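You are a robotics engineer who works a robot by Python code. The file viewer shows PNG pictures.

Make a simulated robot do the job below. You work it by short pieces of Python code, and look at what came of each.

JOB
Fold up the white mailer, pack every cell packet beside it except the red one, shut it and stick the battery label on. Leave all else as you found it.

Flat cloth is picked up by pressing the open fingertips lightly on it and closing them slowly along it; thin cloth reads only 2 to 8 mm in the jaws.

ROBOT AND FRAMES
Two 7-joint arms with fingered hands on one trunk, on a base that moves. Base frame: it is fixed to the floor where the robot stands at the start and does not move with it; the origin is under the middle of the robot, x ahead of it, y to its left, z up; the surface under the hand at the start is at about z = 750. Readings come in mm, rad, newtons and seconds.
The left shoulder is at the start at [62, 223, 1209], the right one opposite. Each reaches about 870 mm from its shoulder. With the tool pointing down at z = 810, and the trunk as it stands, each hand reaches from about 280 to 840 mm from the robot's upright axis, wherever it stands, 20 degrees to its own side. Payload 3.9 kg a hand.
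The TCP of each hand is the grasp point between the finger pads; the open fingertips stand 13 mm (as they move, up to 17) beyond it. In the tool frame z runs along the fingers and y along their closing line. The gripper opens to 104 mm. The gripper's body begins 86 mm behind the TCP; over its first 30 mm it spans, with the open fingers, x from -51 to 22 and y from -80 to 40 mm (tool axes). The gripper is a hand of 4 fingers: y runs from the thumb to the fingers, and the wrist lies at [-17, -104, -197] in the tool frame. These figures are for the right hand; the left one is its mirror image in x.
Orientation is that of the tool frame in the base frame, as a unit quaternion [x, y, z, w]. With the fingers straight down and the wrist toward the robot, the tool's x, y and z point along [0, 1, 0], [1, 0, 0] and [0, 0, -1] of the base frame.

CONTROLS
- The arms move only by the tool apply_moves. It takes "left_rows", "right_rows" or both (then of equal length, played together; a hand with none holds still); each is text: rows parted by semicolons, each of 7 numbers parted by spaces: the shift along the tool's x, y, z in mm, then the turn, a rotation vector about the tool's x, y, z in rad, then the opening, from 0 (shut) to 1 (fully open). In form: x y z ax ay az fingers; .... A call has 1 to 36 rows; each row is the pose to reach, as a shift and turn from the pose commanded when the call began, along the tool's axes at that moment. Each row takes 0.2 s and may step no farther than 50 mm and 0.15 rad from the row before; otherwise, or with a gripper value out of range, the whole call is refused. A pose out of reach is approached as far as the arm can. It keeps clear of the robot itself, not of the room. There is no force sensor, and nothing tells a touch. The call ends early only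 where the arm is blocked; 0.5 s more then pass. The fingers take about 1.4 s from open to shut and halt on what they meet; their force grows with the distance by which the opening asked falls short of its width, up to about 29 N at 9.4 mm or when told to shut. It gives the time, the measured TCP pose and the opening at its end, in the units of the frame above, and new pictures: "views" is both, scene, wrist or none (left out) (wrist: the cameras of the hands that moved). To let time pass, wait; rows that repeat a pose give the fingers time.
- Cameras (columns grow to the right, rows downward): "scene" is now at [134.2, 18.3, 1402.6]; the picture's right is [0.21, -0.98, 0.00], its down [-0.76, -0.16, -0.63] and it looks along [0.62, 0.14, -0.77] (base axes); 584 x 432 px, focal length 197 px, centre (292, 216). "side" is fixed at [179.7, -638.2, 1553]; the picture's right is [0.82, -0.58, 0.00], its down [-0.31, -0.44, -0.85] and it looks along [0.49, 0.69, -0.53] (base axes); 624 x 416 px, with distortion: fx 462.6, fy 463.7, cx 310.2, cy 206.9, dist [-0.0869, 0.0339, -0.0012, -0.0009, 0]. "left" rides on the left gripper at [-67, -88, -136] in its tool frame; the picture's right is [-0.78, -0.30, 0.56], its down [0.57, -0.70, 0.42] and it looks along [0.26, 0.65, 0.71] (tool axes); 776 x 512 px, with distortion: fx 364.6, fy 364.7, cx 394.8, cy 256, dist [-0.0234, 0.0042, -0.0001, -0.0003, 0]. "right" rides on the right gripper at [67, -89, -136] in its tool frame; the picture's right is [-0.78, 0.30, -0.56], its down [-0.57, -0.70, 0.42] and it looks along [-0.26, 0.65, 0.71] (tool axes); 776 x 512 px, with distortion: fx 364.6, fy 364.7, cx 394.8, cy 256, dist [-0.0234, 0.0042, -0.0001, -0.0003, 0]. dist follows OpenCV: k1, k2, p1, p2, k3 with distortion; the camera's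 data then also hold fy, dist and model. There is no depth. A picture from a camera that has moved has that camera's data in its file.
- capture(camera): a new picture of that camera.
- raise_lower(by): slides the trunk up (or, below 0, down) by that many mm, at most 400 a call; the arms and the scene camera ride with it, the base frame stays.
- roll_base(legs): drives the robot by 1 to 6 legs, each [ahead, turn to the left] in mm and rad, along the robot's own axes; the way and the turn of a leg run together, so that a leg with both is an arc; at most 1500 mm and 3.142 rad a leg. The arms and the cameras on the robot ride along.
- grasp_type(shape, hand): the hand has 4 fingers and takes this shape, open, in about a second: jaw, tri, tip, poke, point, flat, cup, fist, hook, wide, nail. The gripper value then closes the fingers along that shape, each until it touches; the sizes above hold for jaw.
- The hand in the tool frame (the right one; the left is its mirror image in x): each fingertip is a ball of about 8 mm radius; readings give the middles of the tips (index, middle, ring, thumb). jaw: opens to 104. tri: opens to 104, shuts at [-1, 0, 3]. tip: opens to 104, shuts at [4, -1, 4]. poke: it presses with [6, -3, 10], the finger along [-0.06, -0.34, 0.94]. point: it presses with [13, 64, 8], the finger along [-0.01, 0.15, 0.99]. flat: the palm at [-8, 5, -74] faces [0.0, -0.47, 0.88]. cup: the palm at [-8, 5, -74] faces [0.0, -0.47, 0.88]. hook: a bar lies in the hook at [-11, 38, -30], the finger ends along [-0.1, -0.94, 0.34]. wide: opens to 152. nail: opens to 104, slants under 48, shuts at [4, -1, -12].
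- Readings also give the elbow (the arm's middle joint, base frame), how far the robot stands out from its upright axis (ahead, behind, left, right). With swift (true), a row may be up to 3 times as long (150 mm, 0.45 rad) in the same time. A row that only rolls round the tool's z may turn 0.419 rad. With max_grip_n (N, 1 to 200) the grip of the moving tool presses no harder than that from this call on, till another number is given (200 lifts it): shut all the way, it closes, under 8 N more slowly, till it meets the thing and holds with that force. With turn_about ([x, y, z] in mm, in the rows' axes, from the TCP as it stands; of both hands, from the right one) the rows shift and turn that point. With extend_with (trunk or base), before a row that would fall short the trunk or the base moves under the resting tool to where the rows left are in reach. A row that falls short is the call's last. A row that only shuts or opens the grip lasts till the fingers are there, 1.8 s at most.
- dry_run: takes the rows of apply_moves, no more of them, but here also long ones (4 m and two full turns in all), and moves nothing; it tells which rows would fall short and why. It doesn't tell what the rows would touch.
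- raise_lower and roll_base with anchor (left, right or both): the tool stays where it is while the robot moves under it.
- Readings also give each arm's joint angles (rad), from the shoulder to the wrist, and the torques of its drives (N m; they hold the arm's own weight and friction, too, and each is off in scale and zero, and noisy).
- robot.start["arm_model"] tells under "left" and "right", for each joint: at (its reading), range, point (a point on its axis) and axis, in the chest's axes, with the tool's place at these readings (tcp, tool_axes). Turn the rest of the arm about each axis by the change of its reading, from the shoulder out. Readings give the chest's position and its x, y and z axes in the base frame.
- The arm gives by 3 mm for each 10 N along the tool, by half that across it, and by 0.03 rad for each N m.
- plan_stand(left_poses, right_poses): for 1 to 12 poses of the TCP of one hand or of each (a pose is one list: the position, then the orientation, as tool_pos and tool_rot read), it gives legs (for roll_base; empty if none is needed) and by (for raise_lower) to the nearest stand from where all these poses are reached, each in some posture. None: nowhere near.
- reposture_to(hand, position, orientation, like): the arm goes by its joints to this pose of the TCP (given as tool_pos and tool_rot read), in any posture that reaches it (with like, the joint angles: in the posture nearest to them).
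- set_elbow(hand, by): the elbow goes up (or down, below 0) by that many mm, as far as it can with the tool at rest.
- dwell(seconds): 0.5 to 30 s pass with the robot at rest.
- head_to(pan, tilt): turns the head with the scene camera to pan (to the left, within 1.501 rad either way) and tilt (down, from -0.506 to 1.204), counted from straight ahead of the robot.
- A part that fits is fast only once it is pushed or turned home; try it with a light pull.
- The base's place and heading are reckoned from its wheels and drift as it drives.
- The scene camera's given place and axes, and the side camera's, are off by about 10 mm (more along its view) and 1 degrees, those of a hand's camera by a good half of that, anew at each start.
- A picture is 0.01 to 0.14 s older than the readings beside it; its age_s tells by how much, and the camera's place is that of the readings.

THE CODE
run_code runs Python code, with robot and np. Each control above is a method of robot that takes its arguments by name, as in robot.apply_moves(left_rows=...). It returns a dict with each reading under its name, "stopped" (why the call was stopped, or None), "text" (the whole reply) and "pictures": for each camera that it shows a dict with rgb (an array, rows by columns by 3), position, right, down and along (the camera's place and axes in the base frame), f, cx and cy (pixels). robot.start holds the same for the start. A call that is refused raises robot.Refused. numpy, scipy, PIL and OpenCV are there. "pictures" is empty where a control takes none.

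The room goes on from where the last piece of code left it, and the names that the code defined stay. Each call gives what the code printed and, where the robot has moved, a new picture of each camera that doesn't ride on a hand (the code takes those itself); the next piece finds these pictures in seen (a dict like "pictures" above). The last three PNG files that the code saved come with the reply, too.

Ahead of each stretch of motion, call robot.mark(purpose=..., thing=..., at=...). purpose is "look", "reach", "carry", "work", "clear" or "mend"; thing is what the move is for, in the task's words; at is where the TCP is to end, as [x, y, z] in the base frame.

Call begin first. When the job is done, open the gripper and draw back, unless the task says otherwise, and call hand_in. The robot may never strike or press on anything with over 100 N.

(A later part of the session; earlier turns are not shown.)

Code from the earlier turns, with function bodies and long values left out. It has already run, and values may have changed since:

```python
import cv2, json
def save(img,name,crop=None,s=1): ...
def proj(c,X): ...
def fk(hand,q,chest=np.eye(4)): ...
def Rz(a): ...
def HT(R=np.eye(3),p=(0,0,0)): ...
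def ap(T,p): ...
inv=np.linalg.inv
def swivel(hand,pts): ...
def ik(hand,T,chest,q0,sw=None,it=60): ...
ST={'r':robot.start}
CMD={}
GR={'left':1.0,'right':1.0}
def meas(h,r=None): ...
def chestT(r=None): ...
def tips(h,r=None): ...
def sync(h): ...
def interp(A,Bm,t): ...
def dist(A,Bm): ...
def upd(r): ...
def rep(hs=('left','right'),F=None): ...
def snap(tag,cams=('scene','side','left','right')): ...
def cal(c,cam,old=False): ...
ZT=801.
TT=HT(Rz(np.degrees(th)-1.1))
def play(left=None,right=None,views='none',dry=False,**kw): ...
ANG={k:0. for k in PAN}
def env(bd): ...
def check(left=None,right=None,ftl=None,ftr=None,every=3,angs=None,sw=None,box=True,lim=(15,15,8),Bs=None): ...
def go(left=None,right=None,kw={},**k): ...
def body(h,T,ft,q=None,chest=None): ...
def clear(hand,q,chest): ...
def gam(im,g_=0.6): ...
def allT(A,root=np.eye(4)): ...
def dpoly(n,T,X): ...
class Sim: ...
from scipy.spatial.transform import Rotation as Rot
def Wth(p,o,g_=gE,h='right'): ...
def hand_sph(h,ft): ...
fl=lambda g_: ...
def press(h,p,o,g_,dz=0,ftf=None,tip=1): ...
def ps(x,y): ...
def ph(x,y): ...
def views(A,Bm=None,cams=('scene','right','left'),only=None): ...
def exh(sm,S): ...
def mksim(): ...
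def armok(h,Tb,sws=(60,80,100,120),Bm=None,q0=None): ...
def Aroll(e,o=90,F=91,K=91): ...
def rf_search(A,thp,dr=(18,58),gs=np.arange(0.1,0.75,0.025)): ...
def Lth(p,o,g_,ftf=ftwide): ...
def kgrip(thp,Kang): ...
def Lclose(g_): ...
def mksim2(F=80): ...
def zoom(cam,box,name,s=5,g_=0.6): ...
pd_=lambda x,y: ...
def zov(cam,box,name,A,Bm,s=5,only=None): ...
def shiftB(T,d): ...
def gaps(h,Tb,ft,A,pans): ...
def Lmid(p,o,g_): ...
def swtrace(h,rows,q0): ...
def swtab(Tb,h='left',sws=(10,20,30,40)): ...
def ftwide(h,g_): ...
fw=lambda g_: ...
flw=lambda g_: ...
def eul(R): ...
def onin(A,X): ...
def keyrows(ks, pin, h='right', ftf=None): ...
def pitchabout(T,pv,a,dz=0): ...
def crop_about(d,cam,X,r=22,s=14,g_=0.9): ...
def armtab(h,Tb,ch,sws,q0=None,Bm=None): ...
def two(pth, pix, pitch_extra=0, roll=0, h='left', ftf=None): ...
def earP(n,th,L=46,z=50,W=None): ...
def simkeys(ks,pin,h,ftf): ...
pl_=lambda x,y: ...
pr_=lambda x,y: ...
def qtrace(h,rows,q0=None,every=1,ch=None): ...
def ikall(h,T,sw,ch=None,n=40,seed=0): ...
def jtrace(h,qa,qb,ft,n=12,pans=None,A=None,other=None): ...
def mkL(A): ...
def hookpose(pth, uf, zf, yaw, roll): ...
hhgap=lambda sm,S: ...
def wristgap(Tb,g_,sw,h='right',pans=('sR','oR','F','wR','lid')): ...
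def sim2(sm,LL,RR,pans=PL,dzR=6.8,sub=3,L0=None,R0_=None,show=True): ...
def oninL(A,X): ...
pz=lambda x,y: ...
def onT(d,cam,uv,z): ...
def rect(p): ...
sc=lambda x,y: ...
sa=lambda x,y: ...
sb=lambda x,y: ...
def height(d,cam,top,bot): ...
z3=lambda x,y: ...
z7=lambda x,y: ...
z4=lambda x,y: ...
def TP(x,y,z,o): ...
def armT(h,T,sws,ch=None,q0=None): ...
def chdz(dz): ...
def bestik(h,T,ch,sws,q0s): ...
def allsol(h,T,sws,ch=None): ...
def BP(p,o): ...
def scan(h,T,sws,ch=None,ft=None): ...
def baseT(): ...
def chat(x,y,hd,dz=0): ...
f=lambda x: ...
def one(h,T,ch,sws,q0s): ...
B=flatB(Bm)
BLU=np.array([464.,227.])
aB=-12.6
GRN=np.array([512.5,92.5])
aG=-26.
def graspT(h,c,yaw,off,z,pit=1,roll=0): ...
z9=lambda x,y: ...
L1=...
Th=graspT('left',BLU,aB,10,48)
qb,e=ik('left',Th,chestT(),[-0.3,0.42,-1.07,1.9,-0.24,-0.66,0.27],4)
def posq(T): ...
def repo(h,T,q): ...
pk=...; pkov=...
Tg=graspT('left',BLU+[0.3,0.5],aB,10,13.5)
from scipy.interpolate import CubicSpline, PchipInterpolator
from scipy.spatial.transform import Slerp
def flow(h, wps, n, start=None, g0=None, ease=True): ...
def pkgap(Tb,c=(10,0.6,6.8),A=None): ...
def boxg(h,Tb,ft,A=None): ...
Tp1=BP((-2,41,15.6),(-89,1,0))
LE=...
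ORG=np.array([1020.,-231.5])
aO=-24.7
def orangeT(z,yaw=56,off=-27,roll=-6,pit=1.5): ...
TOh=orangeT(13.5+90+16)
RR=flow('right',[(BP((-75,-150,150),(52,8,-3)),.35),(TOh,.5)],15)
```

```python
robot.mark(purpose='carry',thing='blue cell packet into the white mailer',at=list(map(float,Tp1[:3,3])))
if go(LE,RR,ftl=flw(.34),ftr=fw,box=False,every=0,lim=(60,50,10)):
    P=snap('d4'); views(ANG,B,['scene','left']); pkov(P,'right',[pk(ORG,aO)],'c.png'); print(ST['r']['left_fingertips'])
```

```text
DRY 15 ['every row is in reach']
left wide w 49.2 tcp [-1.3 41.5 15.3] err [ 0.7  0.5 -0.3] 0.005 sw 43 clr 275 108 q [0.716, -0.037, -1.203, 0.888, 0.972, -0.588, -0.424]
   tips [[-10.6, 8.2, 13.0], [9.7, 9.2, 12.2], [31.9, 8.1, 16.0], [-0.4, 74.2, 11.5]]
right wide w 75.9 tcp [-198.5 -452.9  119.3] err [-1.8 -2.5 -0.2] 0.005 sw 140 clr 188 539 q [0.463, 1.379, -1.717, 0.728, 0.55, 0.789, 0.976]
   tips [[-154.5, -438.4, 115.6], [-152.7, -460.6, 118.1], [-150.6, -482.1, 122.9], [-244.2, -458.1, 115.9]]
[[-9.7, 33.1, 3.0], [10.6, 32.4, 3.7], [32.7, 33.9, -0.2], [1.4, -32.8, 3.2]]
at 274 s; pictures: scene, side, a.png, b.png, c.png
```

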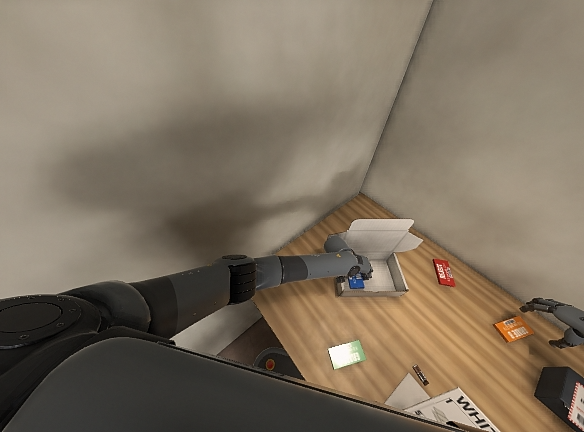

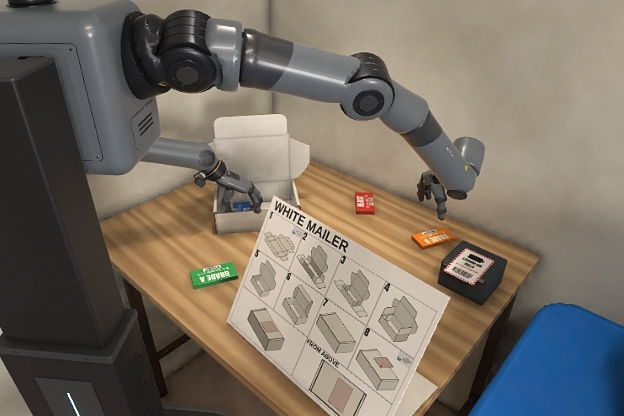

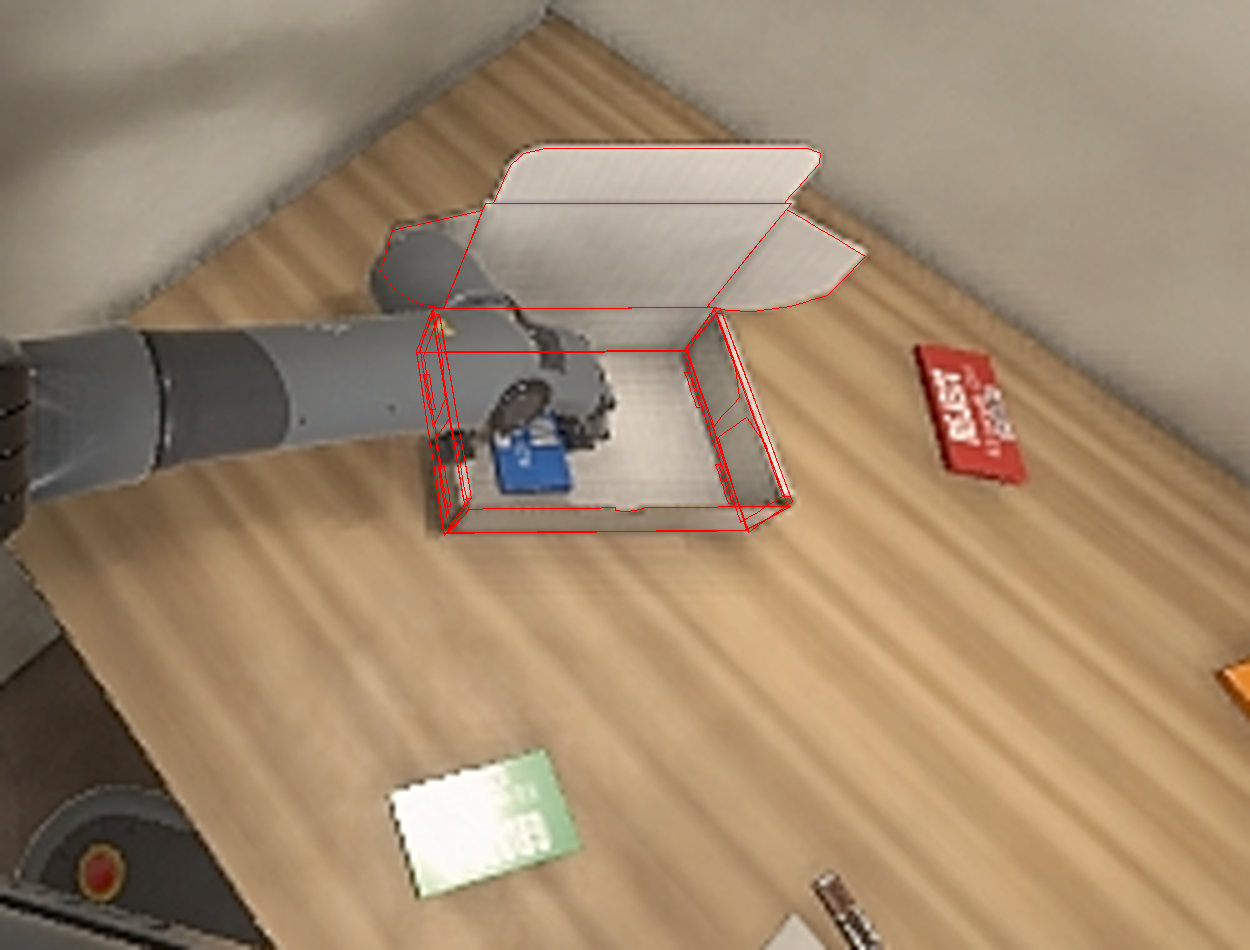

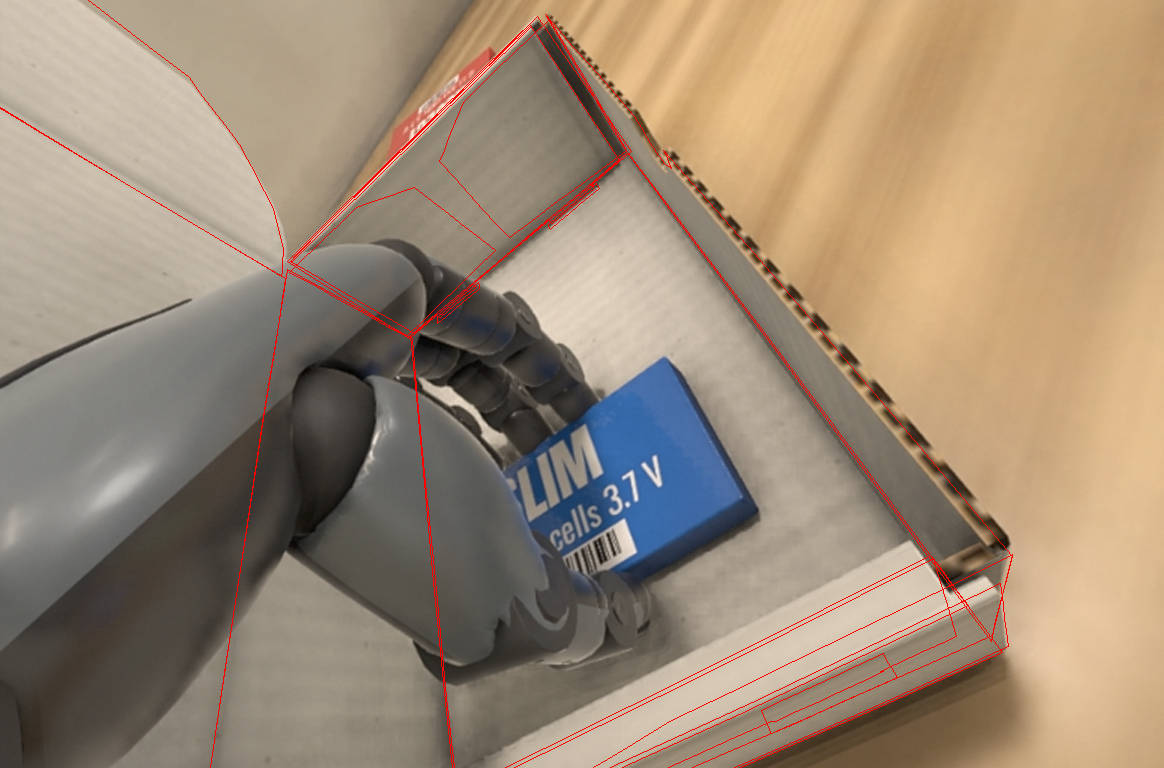

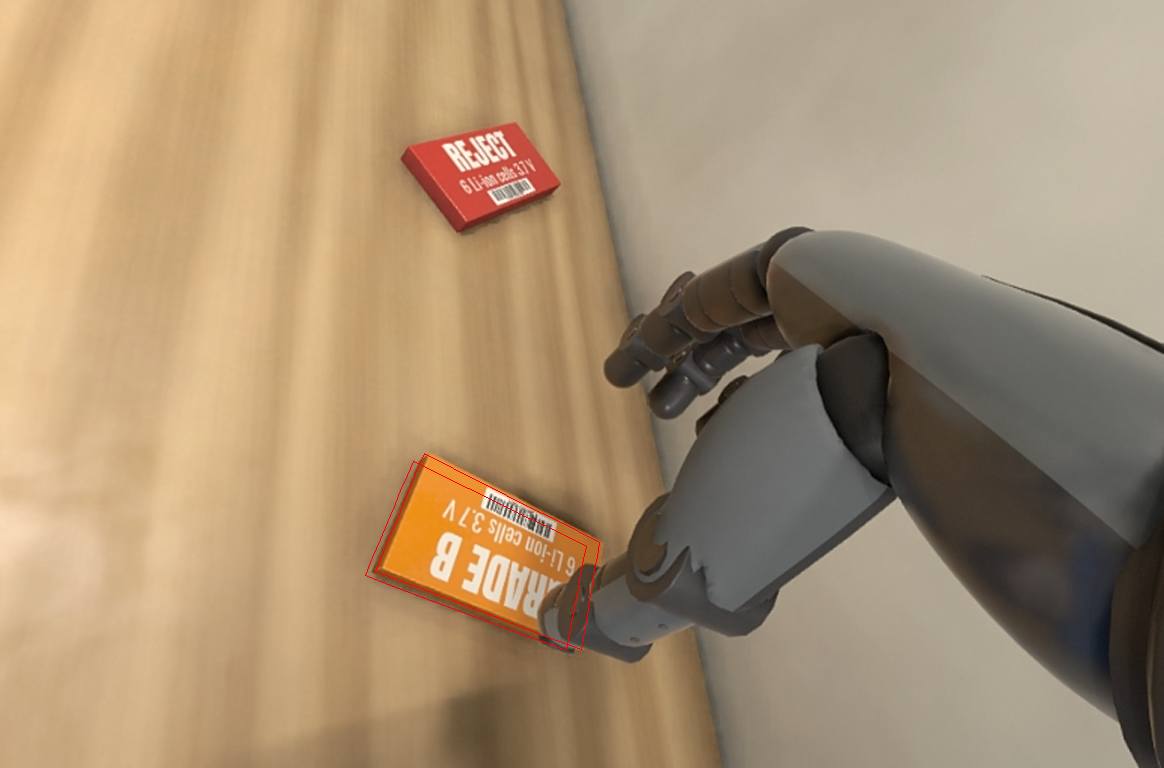

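```python
qR=ST['r']['right_joint angles']
for dz in (0,-50,-70,-90):
    for yw,of in ((56,-27),(62,-24)):
        q,e=ik('right',orangeT(13,yw,of),chdz(dz),qR,it=100); print(dz,yw,'e%.0f sw%.0f'%(e,swivel('right',fk('right',q,chdz(dz))[1])),'card %.0f'%clear('right',q,chdz(dz))[0],np.round(q,2))
L1=[(CMD['left'],0.36),(CMD['left'],0.43)]+flow('left',[(BP((-4,41,60),(-90,1,0)),.45),(BP((-16,42,104),(-96,1,0)),.48),(BP((-50,48,116),(-108,1,0)),.48)],5,g0=0.43)
qa=qtrace('left',L1,every=2)
for T,g_ in L1: print(boxg('left',inv(B)@T,flw(g_)))
GRN=np.array([513.5,93.])
TGh=graspT('left',GRN,aG-90,10,13.5+70+14); qb,e=ik('left',TGh,chestT(),[0.27,0,-1.14,1.65,0.9,-1.62,-1.35],12); print(np.round(qb,2),e)
jtrace('left',qa,qb,flw(0.48),n=8)
```

```text
0 56 e47 sw32 card 59 [ 0.4  0.9 -2.6  0.1  1.5  1.   1. ]
0 62 e67 sw31 card 61 [ 0.4  0.9 -2.6  0.1  1.5  1.1  0.9]
-50 56 e23 sw-175 card 87 [ 0.6  1.1 -2.6  0.5  1.4  1.   0.9]
-50 62 e37 sw33 card 37 [ 0.4  0.9 -2.6  0.1  1.4  1.1  1. ]
-70 56 e0 sw119 card 72 [ 0.4  1.2 -1.8  0.4  0.6  0.9  1. ]
-70 62 e25 sw42 card 47 [ 0.5  1.  -2.6  0.2  1.4  1.1  0.9]
-90 56 e0 sw137 card 89 [ 0.5  1.3 -1.7  0.7  0.6  0.8  1. ]
-90 62 e0 sw90 card 54 [ 0.5  1.1 -2.2  0.3  0.9  1.   1. ]
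left max step 41 mm 0.119 rad
1 e0 sw43 card273 wall108 elbw108 [0.71, -0.04, -1.21, 0.89, 0.95, -0.59, -0.41]
3 e0 sw45 card275 wall73 elbw73 [0.72, 0.09, -1.18, 1.19, 0.89, -0.74, -0.3]
5 e0 sw50 card278 wall51 elbw51 [0.76, 0.17, -1.19, 1.37, 1.04, -0.87, -0.46]
6 e0 sw51 card275 wall49 elbw49 [0.76, 0.17, -1.2, 1.39, 1.07, -0.89, -0.5]
('iL', (18.5, 33))
('iL', (17.2, 33))
('iL', (16.8, 36))
('iL', (16.9, 39))
('iL', (28.4, 39))
('iL', (33.4, 39))
('F', (31.3, 9))
[ 0.2 -0.  -1.1  1.6  0.9 -1.6 -1.4] 0.0003190069657887334
0.00 tcp [-50.  48. 116.] [-108.    1.    0.] sw51 (256, 49, 104.4) F 31 
0.12 tcp [-82.  60. 103.] [-115.   -1.   -0.] sw46 (227, 60, 90.2) F 18 
0.25 tcp [-113.   71.   94.] [-123.   -2.   -1.] sw41 (199, 72, 79.8) F 12 
0.38 tcp [-142.   83.   88.] [-130.   -3.   -1.] sw37 (170, 85, 73.4) F 26 
0.50 tcp [-169.   93.   85.] [-138.   -3.   -2.] sw32 (144, 98, 70.5) F 47 
0.62 tcp [-194.  103.   85.] [-145.   -3.   -2.] sw27 (123, 112, 70.7) F 69 
0.75 tcp [-218.  113.   87.] [-153.   -2.   -2.] sw22 (102, 127, 73.7) F 90 
0.88 tcp [-239.  122.   92.] [-160.   -1.   -1.] sw17 (84, 142, 79.0) F 109 
1.00 tcp [-259.  131.   98.] [-167.    1.   -0.] sw12 (72, 157, 85.9) F 128
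at 274 s; pictures: none, as the robot has not moved
```

```python
robot.mark(purpose='clear',thing='blue cell packet in the white mailer',at=list(map(float,L1[-1][0][:3,3])))
play(L1[:2]); r=upd(robot.set_elbow(hand='left',by=-32)); rep(['left'])
L2=flow('left',[(BP((-4,41,60),(-90,1,0)),.45),(BP((-16,42,106),(-96,1,0)),.48),(BP((-50,48,122),(-108,1,0)),.48)],5)
if go(L2,None,ftl=flw,ftr=fw,box=False,every=0,lim=(60,60,10)):
    TGh=graspT('left',GRN,aG-90,10,13.5+90+14); qb,e=ik('left',TGh,chestT(),qb,12)
    jtrace('left',ST['r']['left_joint angles'],qb,flw(0.48),n=6)
```

```text
left wide w 65.2 tcp [-1.3 41.  15.3] err [ 0.7 -0.  -0.3] 0.007 sw 35 clr 276 119 q [0.672, -0.072, -1.105, 0.869, 0.911, -0.628, -0.487]
   tips [[-10.6, 1.2, 11.6], [10.1, 1.1, 11.8], [32.2, 0.4, 15.7], [-2.2, 83.1, 11.9]]
left max step 41 mm 0.120 rad
DRY 5 ['every row is in reach']
left wide w 72.1 tcp [-50.2  50.6 120.3] err [-0.2  2.6 -1.7] 0.004 sw 46 clr 278 56 q [0.714, 0.157, -1.138, 1.407, 1.021, -0.939, -0.525]
   tips [[-74.2, 12.1, 117.3], [-53.0, 5.7, 116.8], [-31.9, -1.4, 121.6], [-36.4, 93.5, 116.4]]
0.00 tcp [-49.  49. 120.] [-108.    1.   -0.] sw46 (257, 55, 108.4) F 36 
0.17 tcp [-92.  64. 107.] [-118.   -1.   -1.] sw41 (217, 70, 93.8) sL 22 
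0.33 tcp [-133.   79.  100.] [-128.   -3.   -1.] sw35 (177, 85, 85.7) F 27 
0.50 tcp [-170.   93.   98.] [-138.   -3.   -2.] sw29 (142, 102, 83.8) F 52 
0.67 tcp [-203.  106.  101.] [-148.   -2.   -2.] sw23 (113, 119, 87.2) F 80 
0.83 tcp [-233.  119.  108.] [-157.   -1.   -1.] sw18 (88, 137, 95.0) F 107 
1.00 tcp [-259.  131.  118.] [-167.    1.    0.] sw12 (73, 155, 105.9) F 133
at 278 s; pictures: scene, side
```

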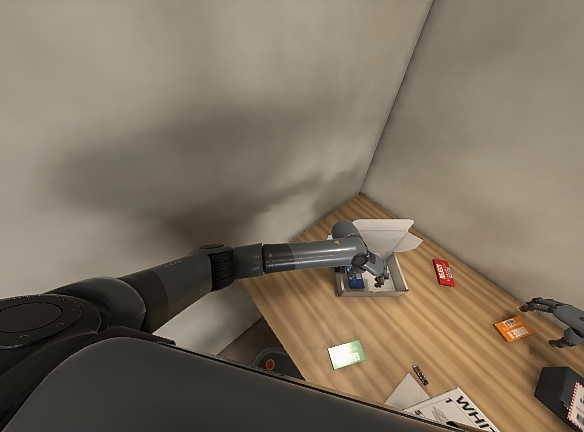

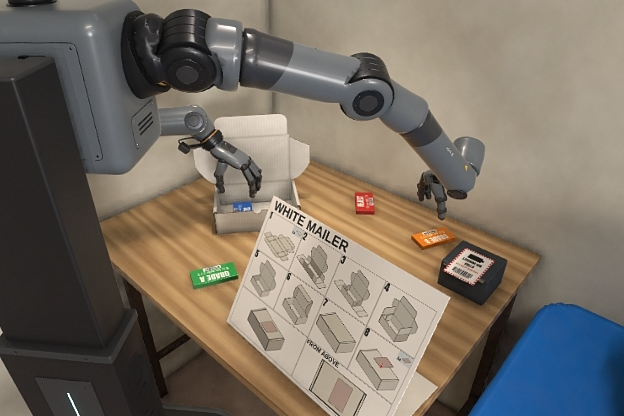

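```python
robot.mark(purpose='reach',thing='green cell packet (left hand) and orange cell packet (right hand)',at=list(map(float,graspT('left',GRN,aG-90,10,13.5)[:3,3])))
repo('left',TGh,qb)
ch2=chdz(-90)
for h in ('left','right'):
    q=ST['r'][h+'_joint angles']; T=fk(h,q,ch2)[0]; print(h,env(body(h,T,ftwide(h,GR[h]),q,ch2)))
P=snap('d5'); pkov(P,'left',[pk(GRN,aG)],'a.png')
```

```text
stopped None
left wide w 72.1 tcp [-259.3  131.8  116.2] err [-0.8  0.6 -1.3] 0.006 sw 15 clr 177 146 q [0.267, 0.007, -1.129, 1.7, 0.904, -1.653, -1.326]
   tips [[-304.7, 132.5, 113.3], [-299.2, 111.0, 112.9], [-294.5, 89.3, 117.9], [-215.5, 142.0, 112.1]]
left (76, 146, 16.2)
right (104, 87, 17.3)
at 279 s; pictures: scene, side, a.png
```

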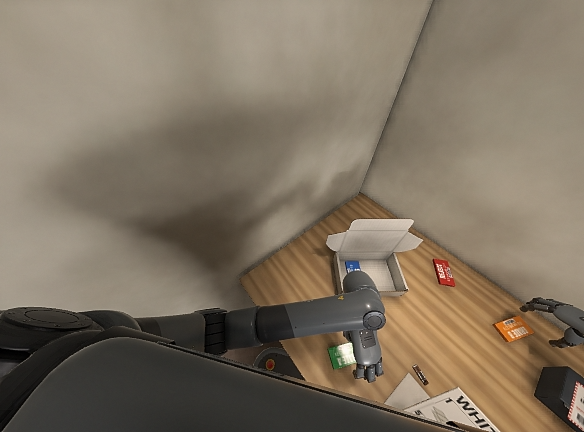

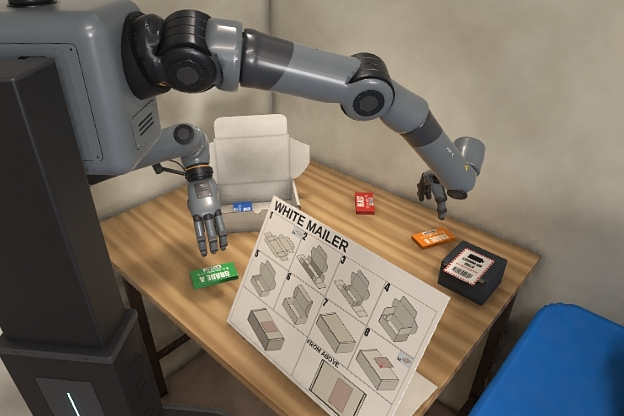

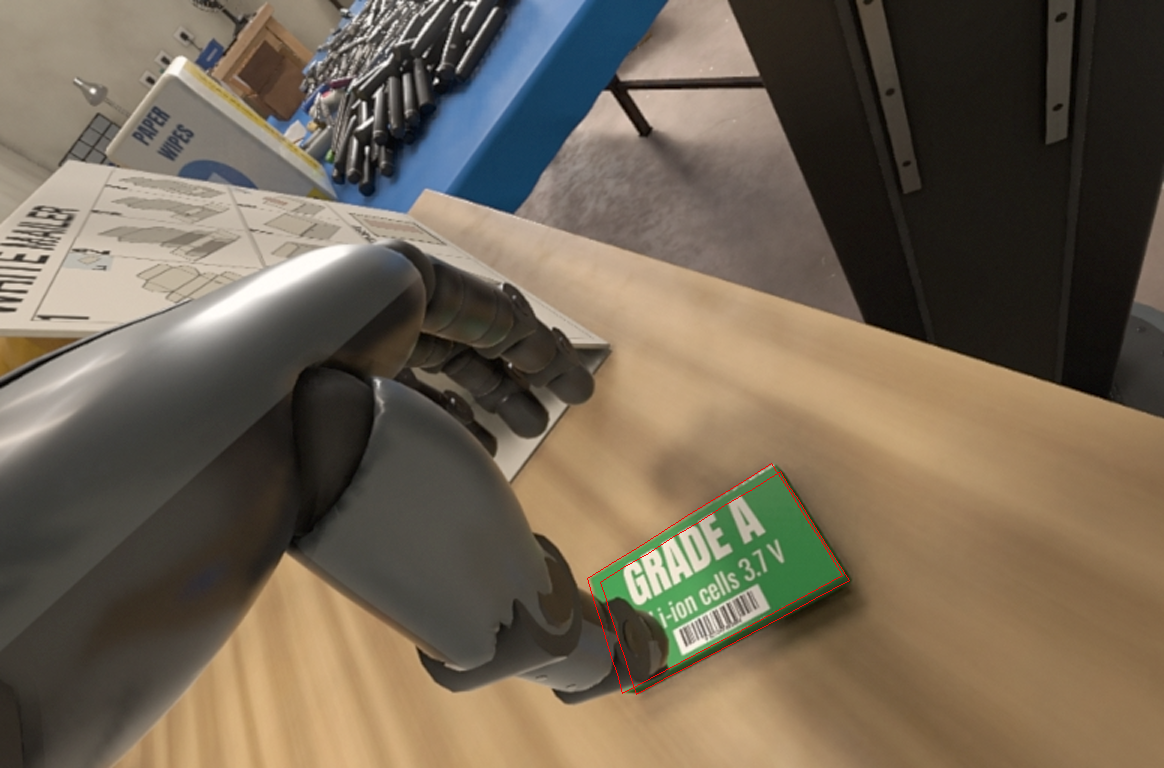

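```python
r=upd(robot.raise_lower(by=-90)); print(r['stopped'],r['chest position'])
c0={h:CMD[h].copy() for h in CMD}
for h in ('left','right'): sync(h); print(h,(CMD[h][:3,3]-c0[h][:3,3]).round(1))
rep(F=TT@HT(np.eye(3),np.array([0,0,ZT])))
P=snap('d6'); pkov(P,'left',[pk(GRN,aG)],'a.png'); pkov(P,'right',[pk(ORG,aO)],'b.png')
```

```text
None [216.8, 131.8, 1290.1]
left [ -0.1  -0.2 -90.1]
right [  1.3  -2.9 -91.4]
left wide w 72.1 tcp [503.6  96.7  28. ] err [-0.7 -0.6  0.6] 0.006 sw 14 clr 173 147 q [0.265, 0.002, -1.126, 1.698, 0.901, -1.658, -1.326]
   tips [[474.5, 61.9, 25.2], [494.6, 52.6, 24.7], [514.5, 42.7, 29.6], [523.2, 137.2, 23.9]]
right wide w 75.9 tcp [ 997.3 -223.    29.5] err [1.1 0.3 1.4] 0.004 sw 141 clr 105 538 q [0.476, 1.379, -1.74, 0.73, 0.565, 0.789, 0.972]
   tips [[1013.7, -179.6, 25.9], [1032.1, -192.2, 28.4], [1050.1, -204.1, 33.2], [972.6, -261.7, 26.0]]
at 281 s; pictures: scene, side, a.png, b.png
```

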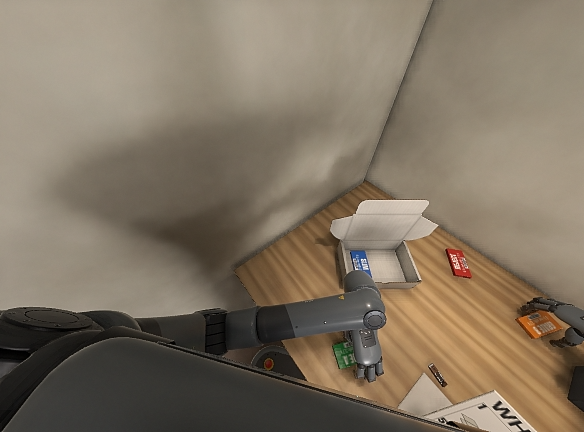

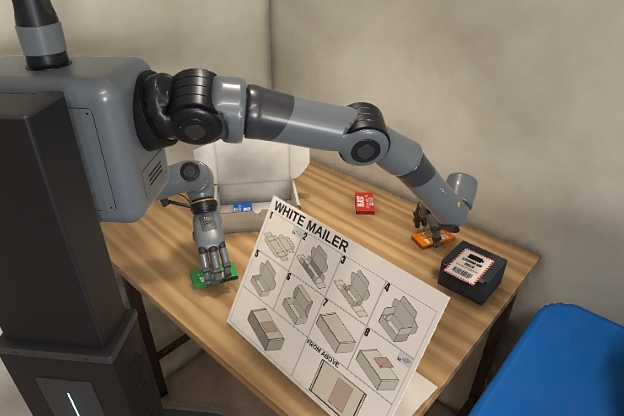

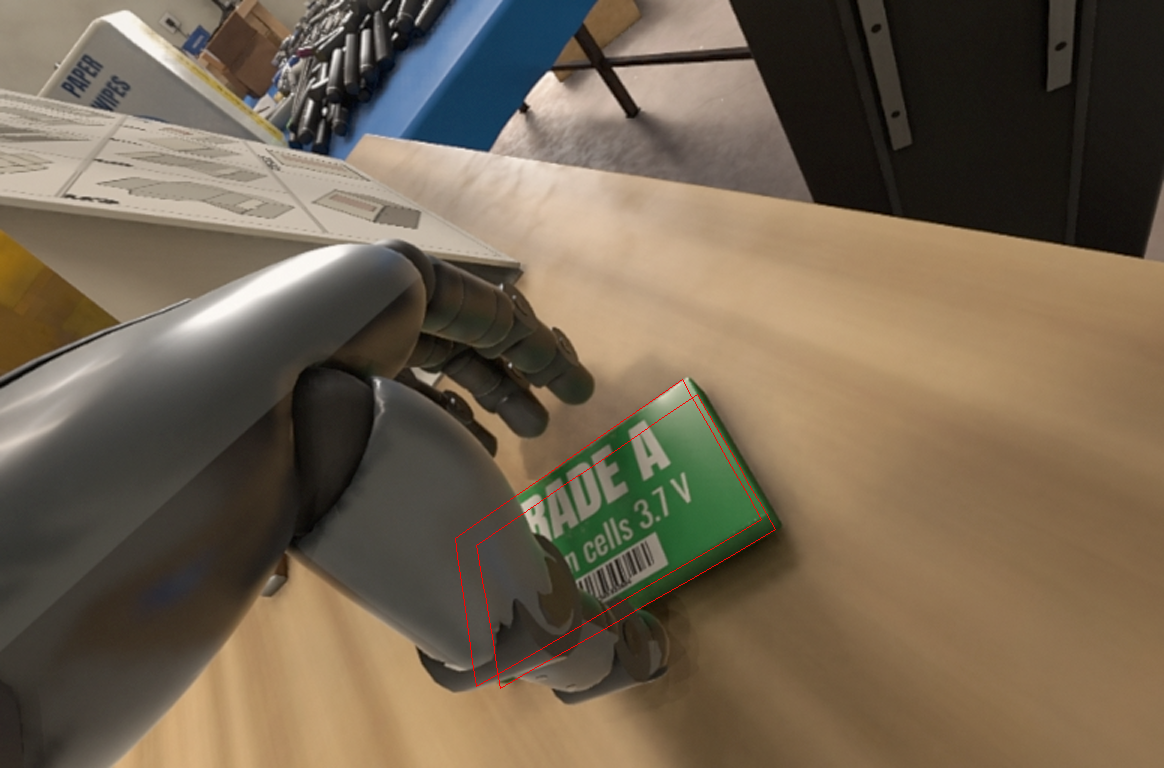

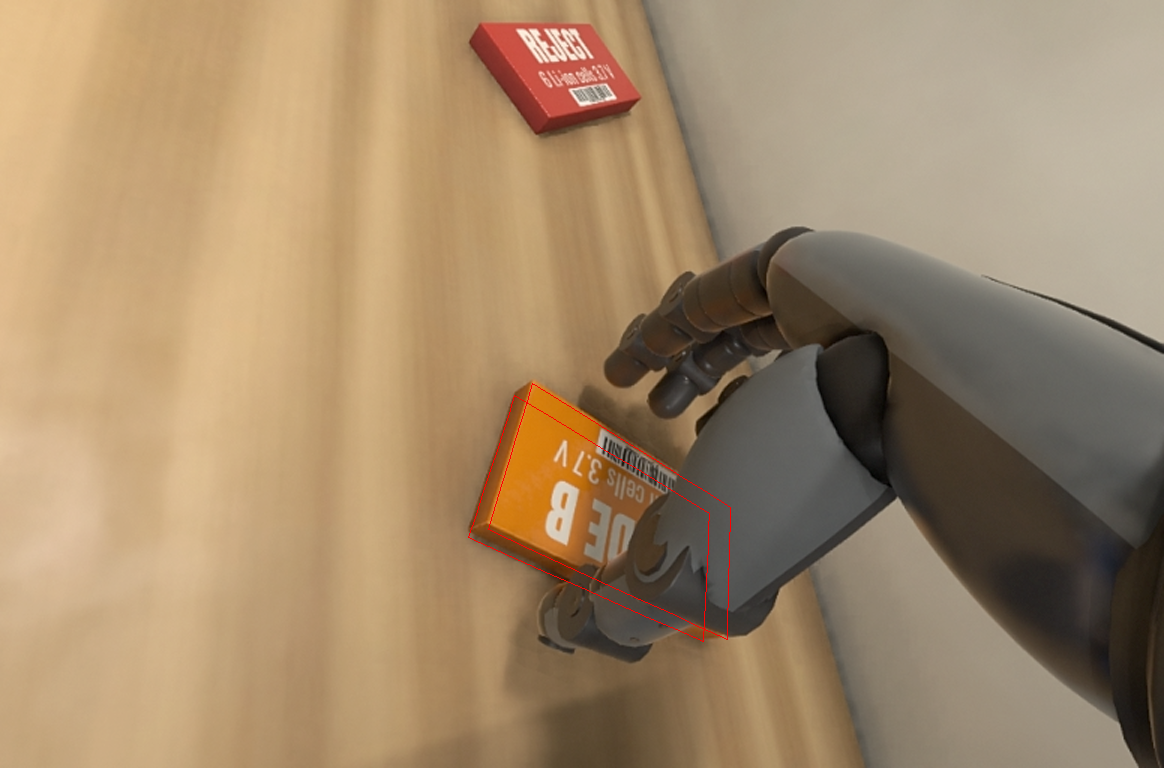

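```python
TgL=graspT('left',GRN+[-1,0],aG-90,10,12.8)
TgR=orangeT(11.4,59,-25,-5,1.5); TgR[:3,3]+=TT[:3,:3]@np.array([-0.5,-0.5,0])
LE=[(interp(CMD['left'],TgL,t),g_) for t,g_ in ((0.65,0.47),(1,0.45))]+[(TgL,0.36),(TgL,0.27),(TgL,0.25)]
RR=[(interp(CMD['right'],TgR,t),g_) for t,g_ in ((0.65,0.49),(1,0.47))]+[(TgR,0.37),(TgR,0.27),(TgR,0.22)]
qtrace('right',RR,every=5)
if go(LE,RR,kw=dict(max_grip_n=18),ftl=flw,ftr=fw,box=False,every=0,lim=(55,50,10)):
    P=snap('d7'); pkov(P,'left',[pk(GRN,aG)],'a.png'); pkov(P,'right',[pk(ORG,aO)],'b.png'); print(ST['r']['left_fingertips'],ST['r']['right_fingertips'])
```

```text
4 e0 sw83 card48 wall538 elbw665 [0.46, 1.13, -1.99, 0.31, 0.75, 1.01, 1.02]
BAD  1 hh(209, arm, arm) | l e0 sw14 j6 -1.6 j7 -1.4 env(78, 148, 1.2)  | r e0 sw83 j6 1.0 j7 1.0 env(48, 88, -0.6) 
NOT RUN
at 281 s; pictures: none, as the robot has not moved
```

```python
r=upd(robot.raise_lower(by=-15)); print(r['stopped'],r['chest position'])
for h in ('left','right'): sync(h)
FT=TT@HT(np.eye(3),np.array([0,0,ZT])); rep(F=FT)
TgR=CMD['right'].copy(); zi=ap(inv(FT),tips('right'))[[0,3],2].mean(); TgR[2,3]-=max(0,zi-8.8); TgR[:3,3]+=TT[:3,:3]@np.array([0.4,0.9,0])
TgL=CMD['left'].copy(); zl=ap(inv(FT),tips('left'))[[0,1,3],2].mean(); TgL[2,3]-=zl-9.3; print(zi,zl)
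LE=[(TgL,g_) for g_ in (0.44,0.35,0.27,0.25)]; RR=[(TgR,g_) for g_ in (0.46,0.36,0.27,0.22)]
if go(LE,RR,kw=dict(max_grip_n=18),ftl=flw,ftr=fw,box=False,every=4,lim=(55,50,10)):
    P=snap('d7'); pkov(P,'left',[pk(GRN,aG)],'a.png'); pkov(P,'right',[pk(ORG,aO)],'b.png'); print(ST['r']['left_fingertips'],ST['r']['right_fingertips'])
```

```text
None [217.1, 131.9, 1276.2]
left wide w 72.1 tcp [505.7  96.6  12.5] err [ 1.4 -0.7  0.1] 0.007 sw 14 clr 170 147 q [0.265, 0.0, -1.127, 1.693, 0.901, -1.655, -1.328]
   tips [[476.7, 61.7, 9.7], [496.9, 52.5, 9.2], [516.7, 42.6, 14.1], [525.3, 137.1, 8.4]]
right wide w 75.9 tcp [ 995.7 -222.7   12.9] err [-0.5  0.6 -0.2] 0.004 sw 140 clr 92 538 q [0.473, 1.374, -1.737, 0.724, 0.565, 0.791, 0.972]
   tips [[1012.1, -179.3, 9.3], [1030.5, -191.9, 11.8], [1048.6, -203.8, 16.6], [971.0, -261.4, 9.4]]
9.345152591377257 9.078829845882865
 3 hh(209, arm, arm) | l e0 sw14 j6 -1.7 j7 -1.3 env(87, 147, 1.0)  | r e0 sw140 j6 0.8 j7 1.0 env(88, 92, 0.4) 
DRY 4 ['every row is in reach']
left wide w 49.2 tcp [-258.4  129.8   12.3] err [ 0.4 -1.4 -0.3] 0.006 sw 16 clr 170 141 q [0.288, 0.016, -1.14, 1.698, 0.925, -1.637, -1.314]
   tips [[-293.2, 131.4, 8.9], [-290.5, 111.4, 9.7], [-285.0, 89.8, 13.1], [-226.0, 137.3, 8.3]]
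right wide w 50.3 tcp [-196.7 -453.3   12.6] err [ 1.  -0.7 -0. ] 0.005 sw 140 clr 91 539 q [0.473, 1.37, -1.737, 0.721, 0.565, 0.791, 0.97]
   tips [[-165.1, -441.1, 7.9], [-160.7, -461.2, 11.2], [-159.2, -482.7, 16.3], [-230.5, -456.7, 8.8]]
[[-9.5, 33.4, 4.1], [10.6, 35.4, 3.4], [32.9, 35.0, 0.0], [0.0, -33.3, 3.3]] [[9.7, 32.5, 4.5], [-10.9, 35.1, 3.4], [-32.9, 34.7, 0.5], [0.0, -34.0, 3.0]]
at 285 s; pictures: scene, side, a.png, b.png
```

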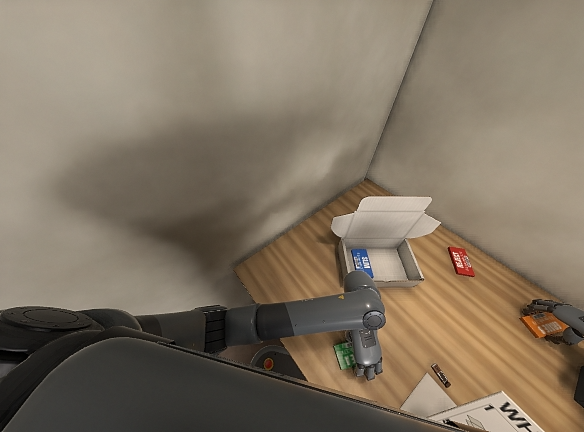

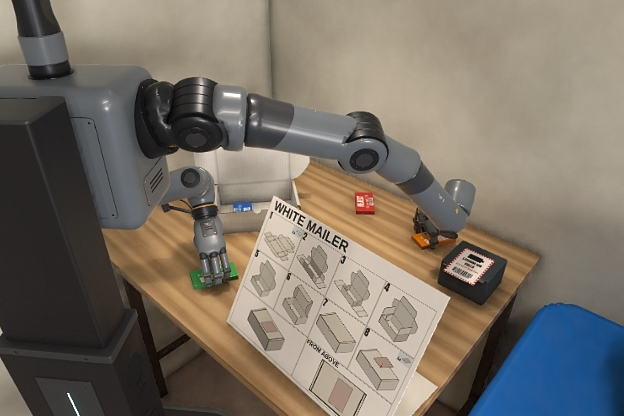

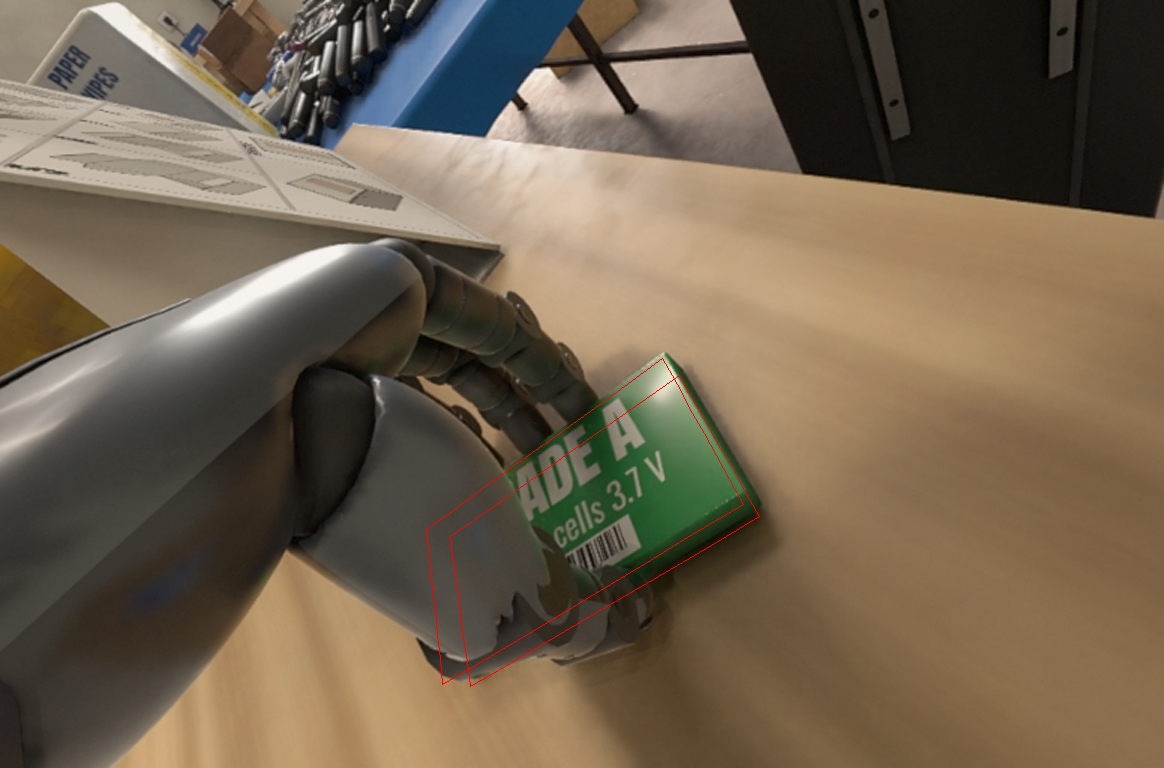

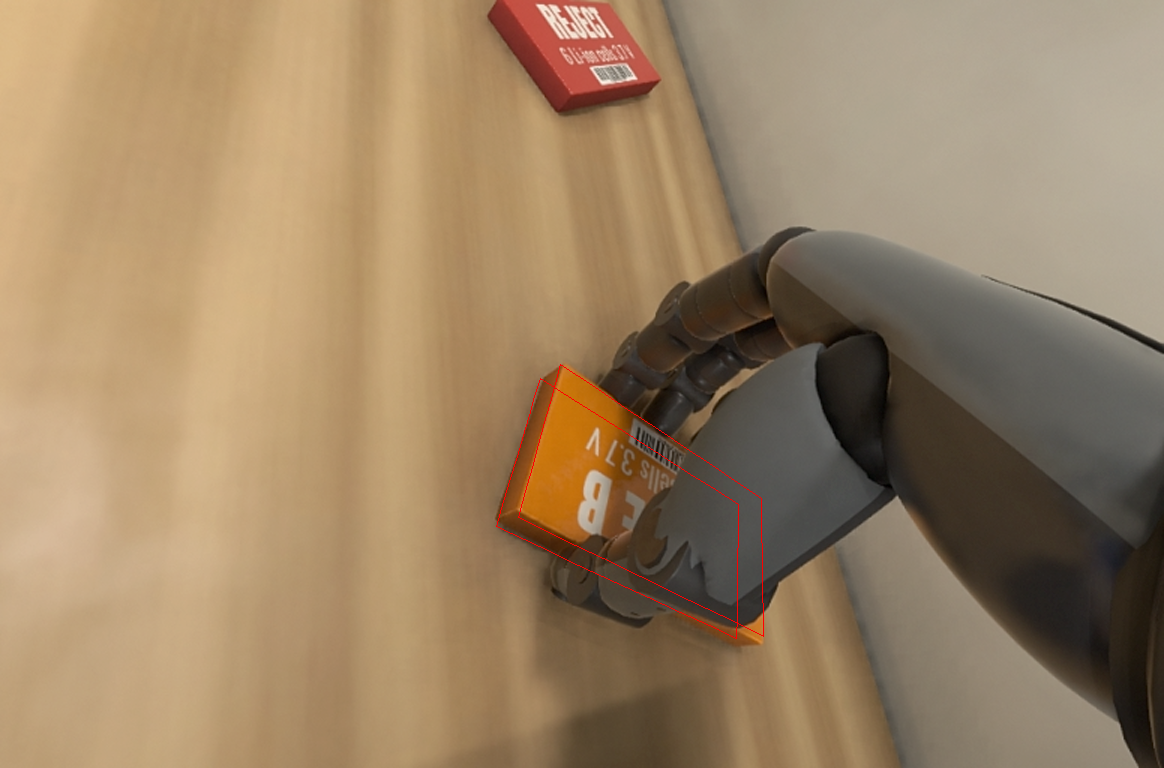

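```python
TorgT=inv(meas('right'))@TT@HT(Rz(aO-2),np.array([ORG[0],ORG[1]-1,ZT+6])); TgrnT=inv(meas('left'))@TT@HT(Rz(aG),np.array([GRN[0]-0.5,GRN[1],ZT+6]))
def pkh(h,Tt):
    M=meas(h)@Tt; return [ap(M,np.array([[55,28,z],[55,-28,z],[-55,-28,z],[-55,28,z]],float)) for z in (-6,6)]
robot.mark(purpose='carry',thing='green and orange cell packets into the white mailer',at=list(map(float,BP((-2,41,28),(-89,1,0))[:3,3])))
r=upd(robot.raise_lower(by=25)); print(r['stopped'],r['chest position'],r['left_gripper_width'],r['right_gripper_width'],r['right_fingertips'])
P=snap('d8'); pkov(P,'left',[pkh('left',TgrnT)],'a.png'); pkov(P,'right',[pkh('right',TorgT)],'b.png')
```

```text
None [220.1, 130.2, 1298.8] 49.5 49.4 [[9.7, 32.5, 4.5], [-10.9, 35.1, 3.4], [-32.7, 32.8, 0.0], [0.2, -33.3, 3.1]]
at 286 s; pictures: scene, side, a.png, b.png
```

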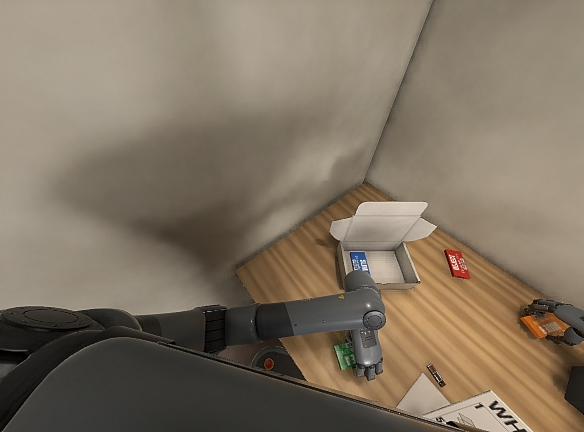

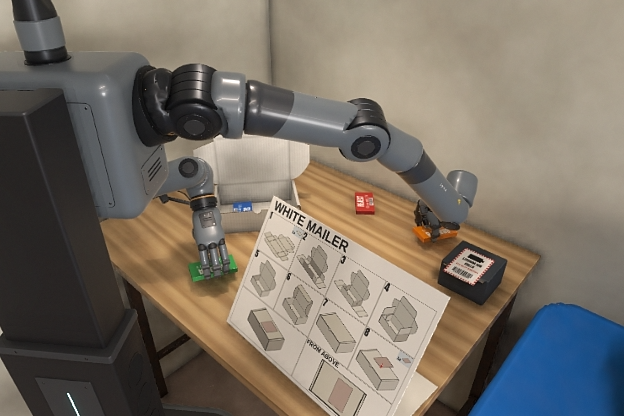

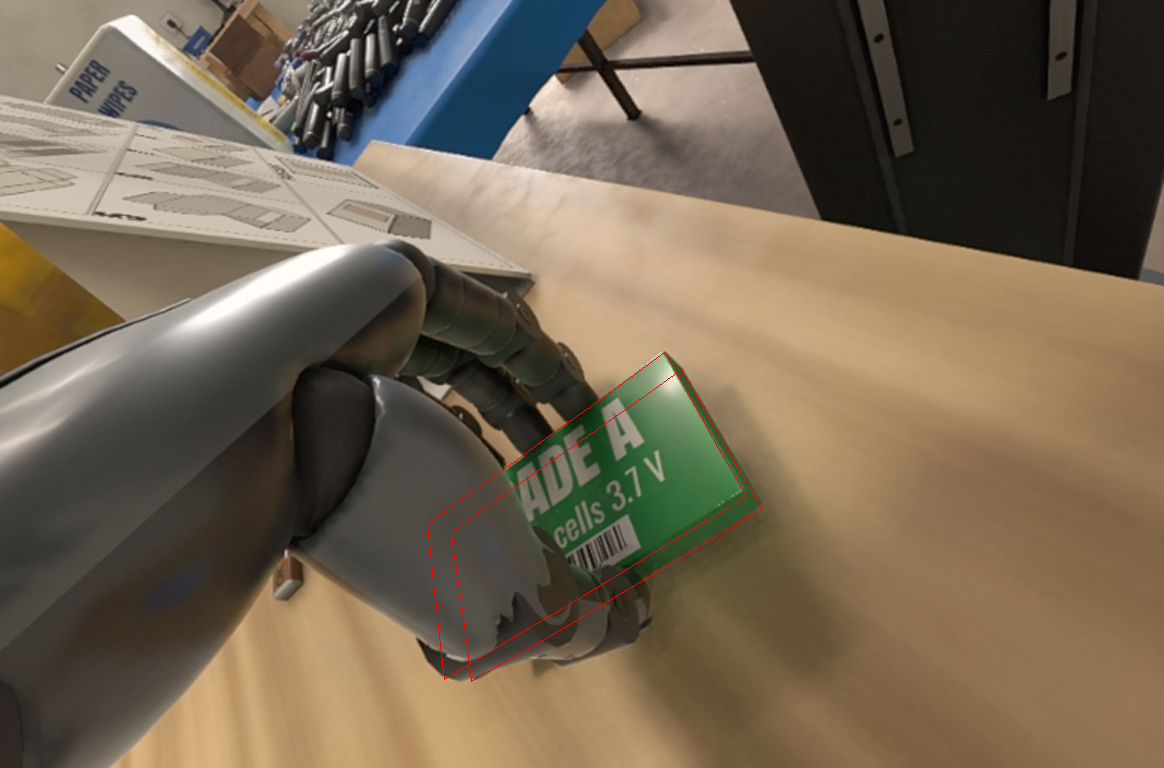

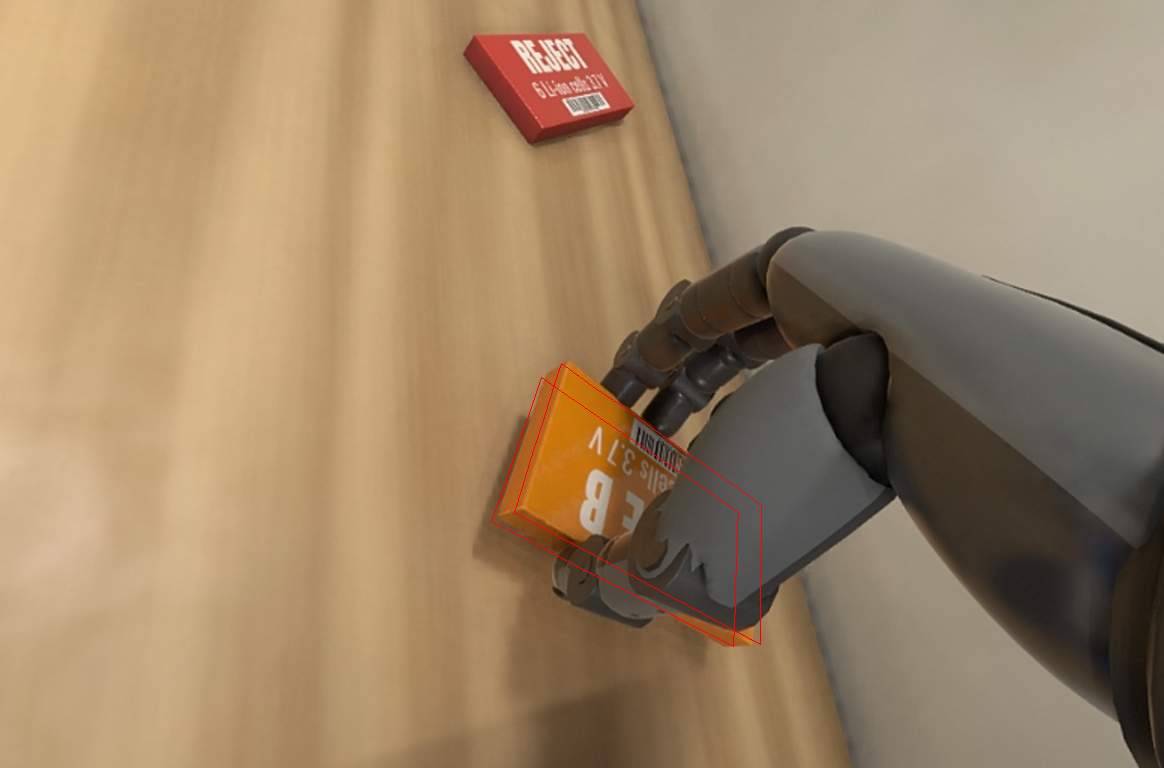

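```python
r=upd(robot.raise_lower(by=82)); print(r['stopped'],r['chest position'],r['left_gripper_width'],r['right_gripper_width'])
for h in ('left','right'): sync(h)
rep()
P=snap('d9'); views(ANG,B,['scene']); pkov(P,'right',[pkh('right',TorgT)],'b.png')
def pkgap2(Tb,Tt,A=None):
    X=ap(Tb@Tt,np.array([[x,y,z] for x in np.linspace(-55,55,12) for y in (-28,0,28) for z in (-6,6)])); Ts=allT(A or ANG)
    g_={p:(dpoly(p,Ts[p],X)[0]-1.25).min() for p in ('F','K','lid','iL','oL','sL','iR','oR','sR','wL','wR')}; k=min(g_,key=g_.get); return k,round(g_[k]),round(X[:,2].min())
Th2=BP((-18,44,118),(-91,1,0)); qb,e=ik('left',Th2,chestT(),[0.45,-0.06,-0.85,1.29,0.52,-0.98,-0.36],10); qa=np.array(ST['r']['left_joint angles'])
for t in np.linspace(0,1,9):
    q=qa*(1-t)+qb*t; T=fk('left',q,chestT())[0]; print(round(t,2),(inv(B)@T)[:3,3].round(),pkgap2(inv(B)@T,TgrnT),boxg('left',inv(B)@T,flw(.34)),np.round(clear('left',q,chestT())))
print(TorgT.round(2),TgrnT.round(2))
```

```text
None [219.7, 130.1, 1382.0] 49.5 49.4
left wide w 49.5 tcp [-258.1  131.1  119.5] err [ 1.   0.1 -0.3] 0.006 sw 16 clr 175 142 q [0.288, 0.016, -1.14, 1.702, 0.925, -1.639, -1.311]
   tips [[-292.8, 132.6, 116.1], [-290.1, 112.6, 116.8], [-284.3, 91.3, 118.6], [-225.7, 138.7, 115.5]]
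right wide w 49.4 tcp [-197.4 -452.9  118.6] err [-0.2 -0.4 -1.4] 0.007 sw 141 clr 188 540 q [0.476, 1.367, -1.749, 0.714, 0.572, 0.796, 0.972]
   tips [[-165.8, -440.7, 113.9], [-161.4, -460.8, 117.1], [-161.9, -482.3, 122.6], [-230.5, -456.0, 114.8]]
0.0 [-259.  130.  120.] ('F', 140, 108) ('F', (142.5, 39)) [175. 142.]
0.12 [-229.  114.  116.] ('F', 102, 102) ('F', (114.5, 39)) [189. 143.]
0.25 [-199.  100.  114.] ('F', 66, 99) ('F', (88.1, 39)) [205. 143.]
0.38 [-169.   87.  112.] ('F', 36, 97) ('F', (63.9, 39)) [217. 143.]
0.5 [-138.   75.  111.] ('F', 26, 97) ('F', (43.1, 39)) [227. 144.]
0.62 [-108.   66.  112.] ('F', 24, 98) ('F', (30.1, 39)) [237. 144.]
0.75 [-77.  57. 113.] ('F', 25, 99) ('F', (26.1, 19)) [248. 144.]
0.88 [-47.  50. 115.] ('F', 28, 102) ('F', (32.8, 9)) [260. 145.]
1.0 [-18.  44. 118.] ('lid', 33, 106) ('iL', (42.3, 39)) [272. 146.]
[[ -1.    0.1  -0.1 -23.5]
 [  0.1   1.    0.    3.5]
 [  0.1   0.   -1.    9.1]
 [  0.    0.    0.    1. ]] [[ 1.   0.   0.   8.2]
 [ 0.  -1.   0.  -0. ]
 [ 0.  -0.  -1.   6.3]
 [ 0.   0.   0.   1. ]]
at 287 s; pictures: scene, side, a.png, b.png
```

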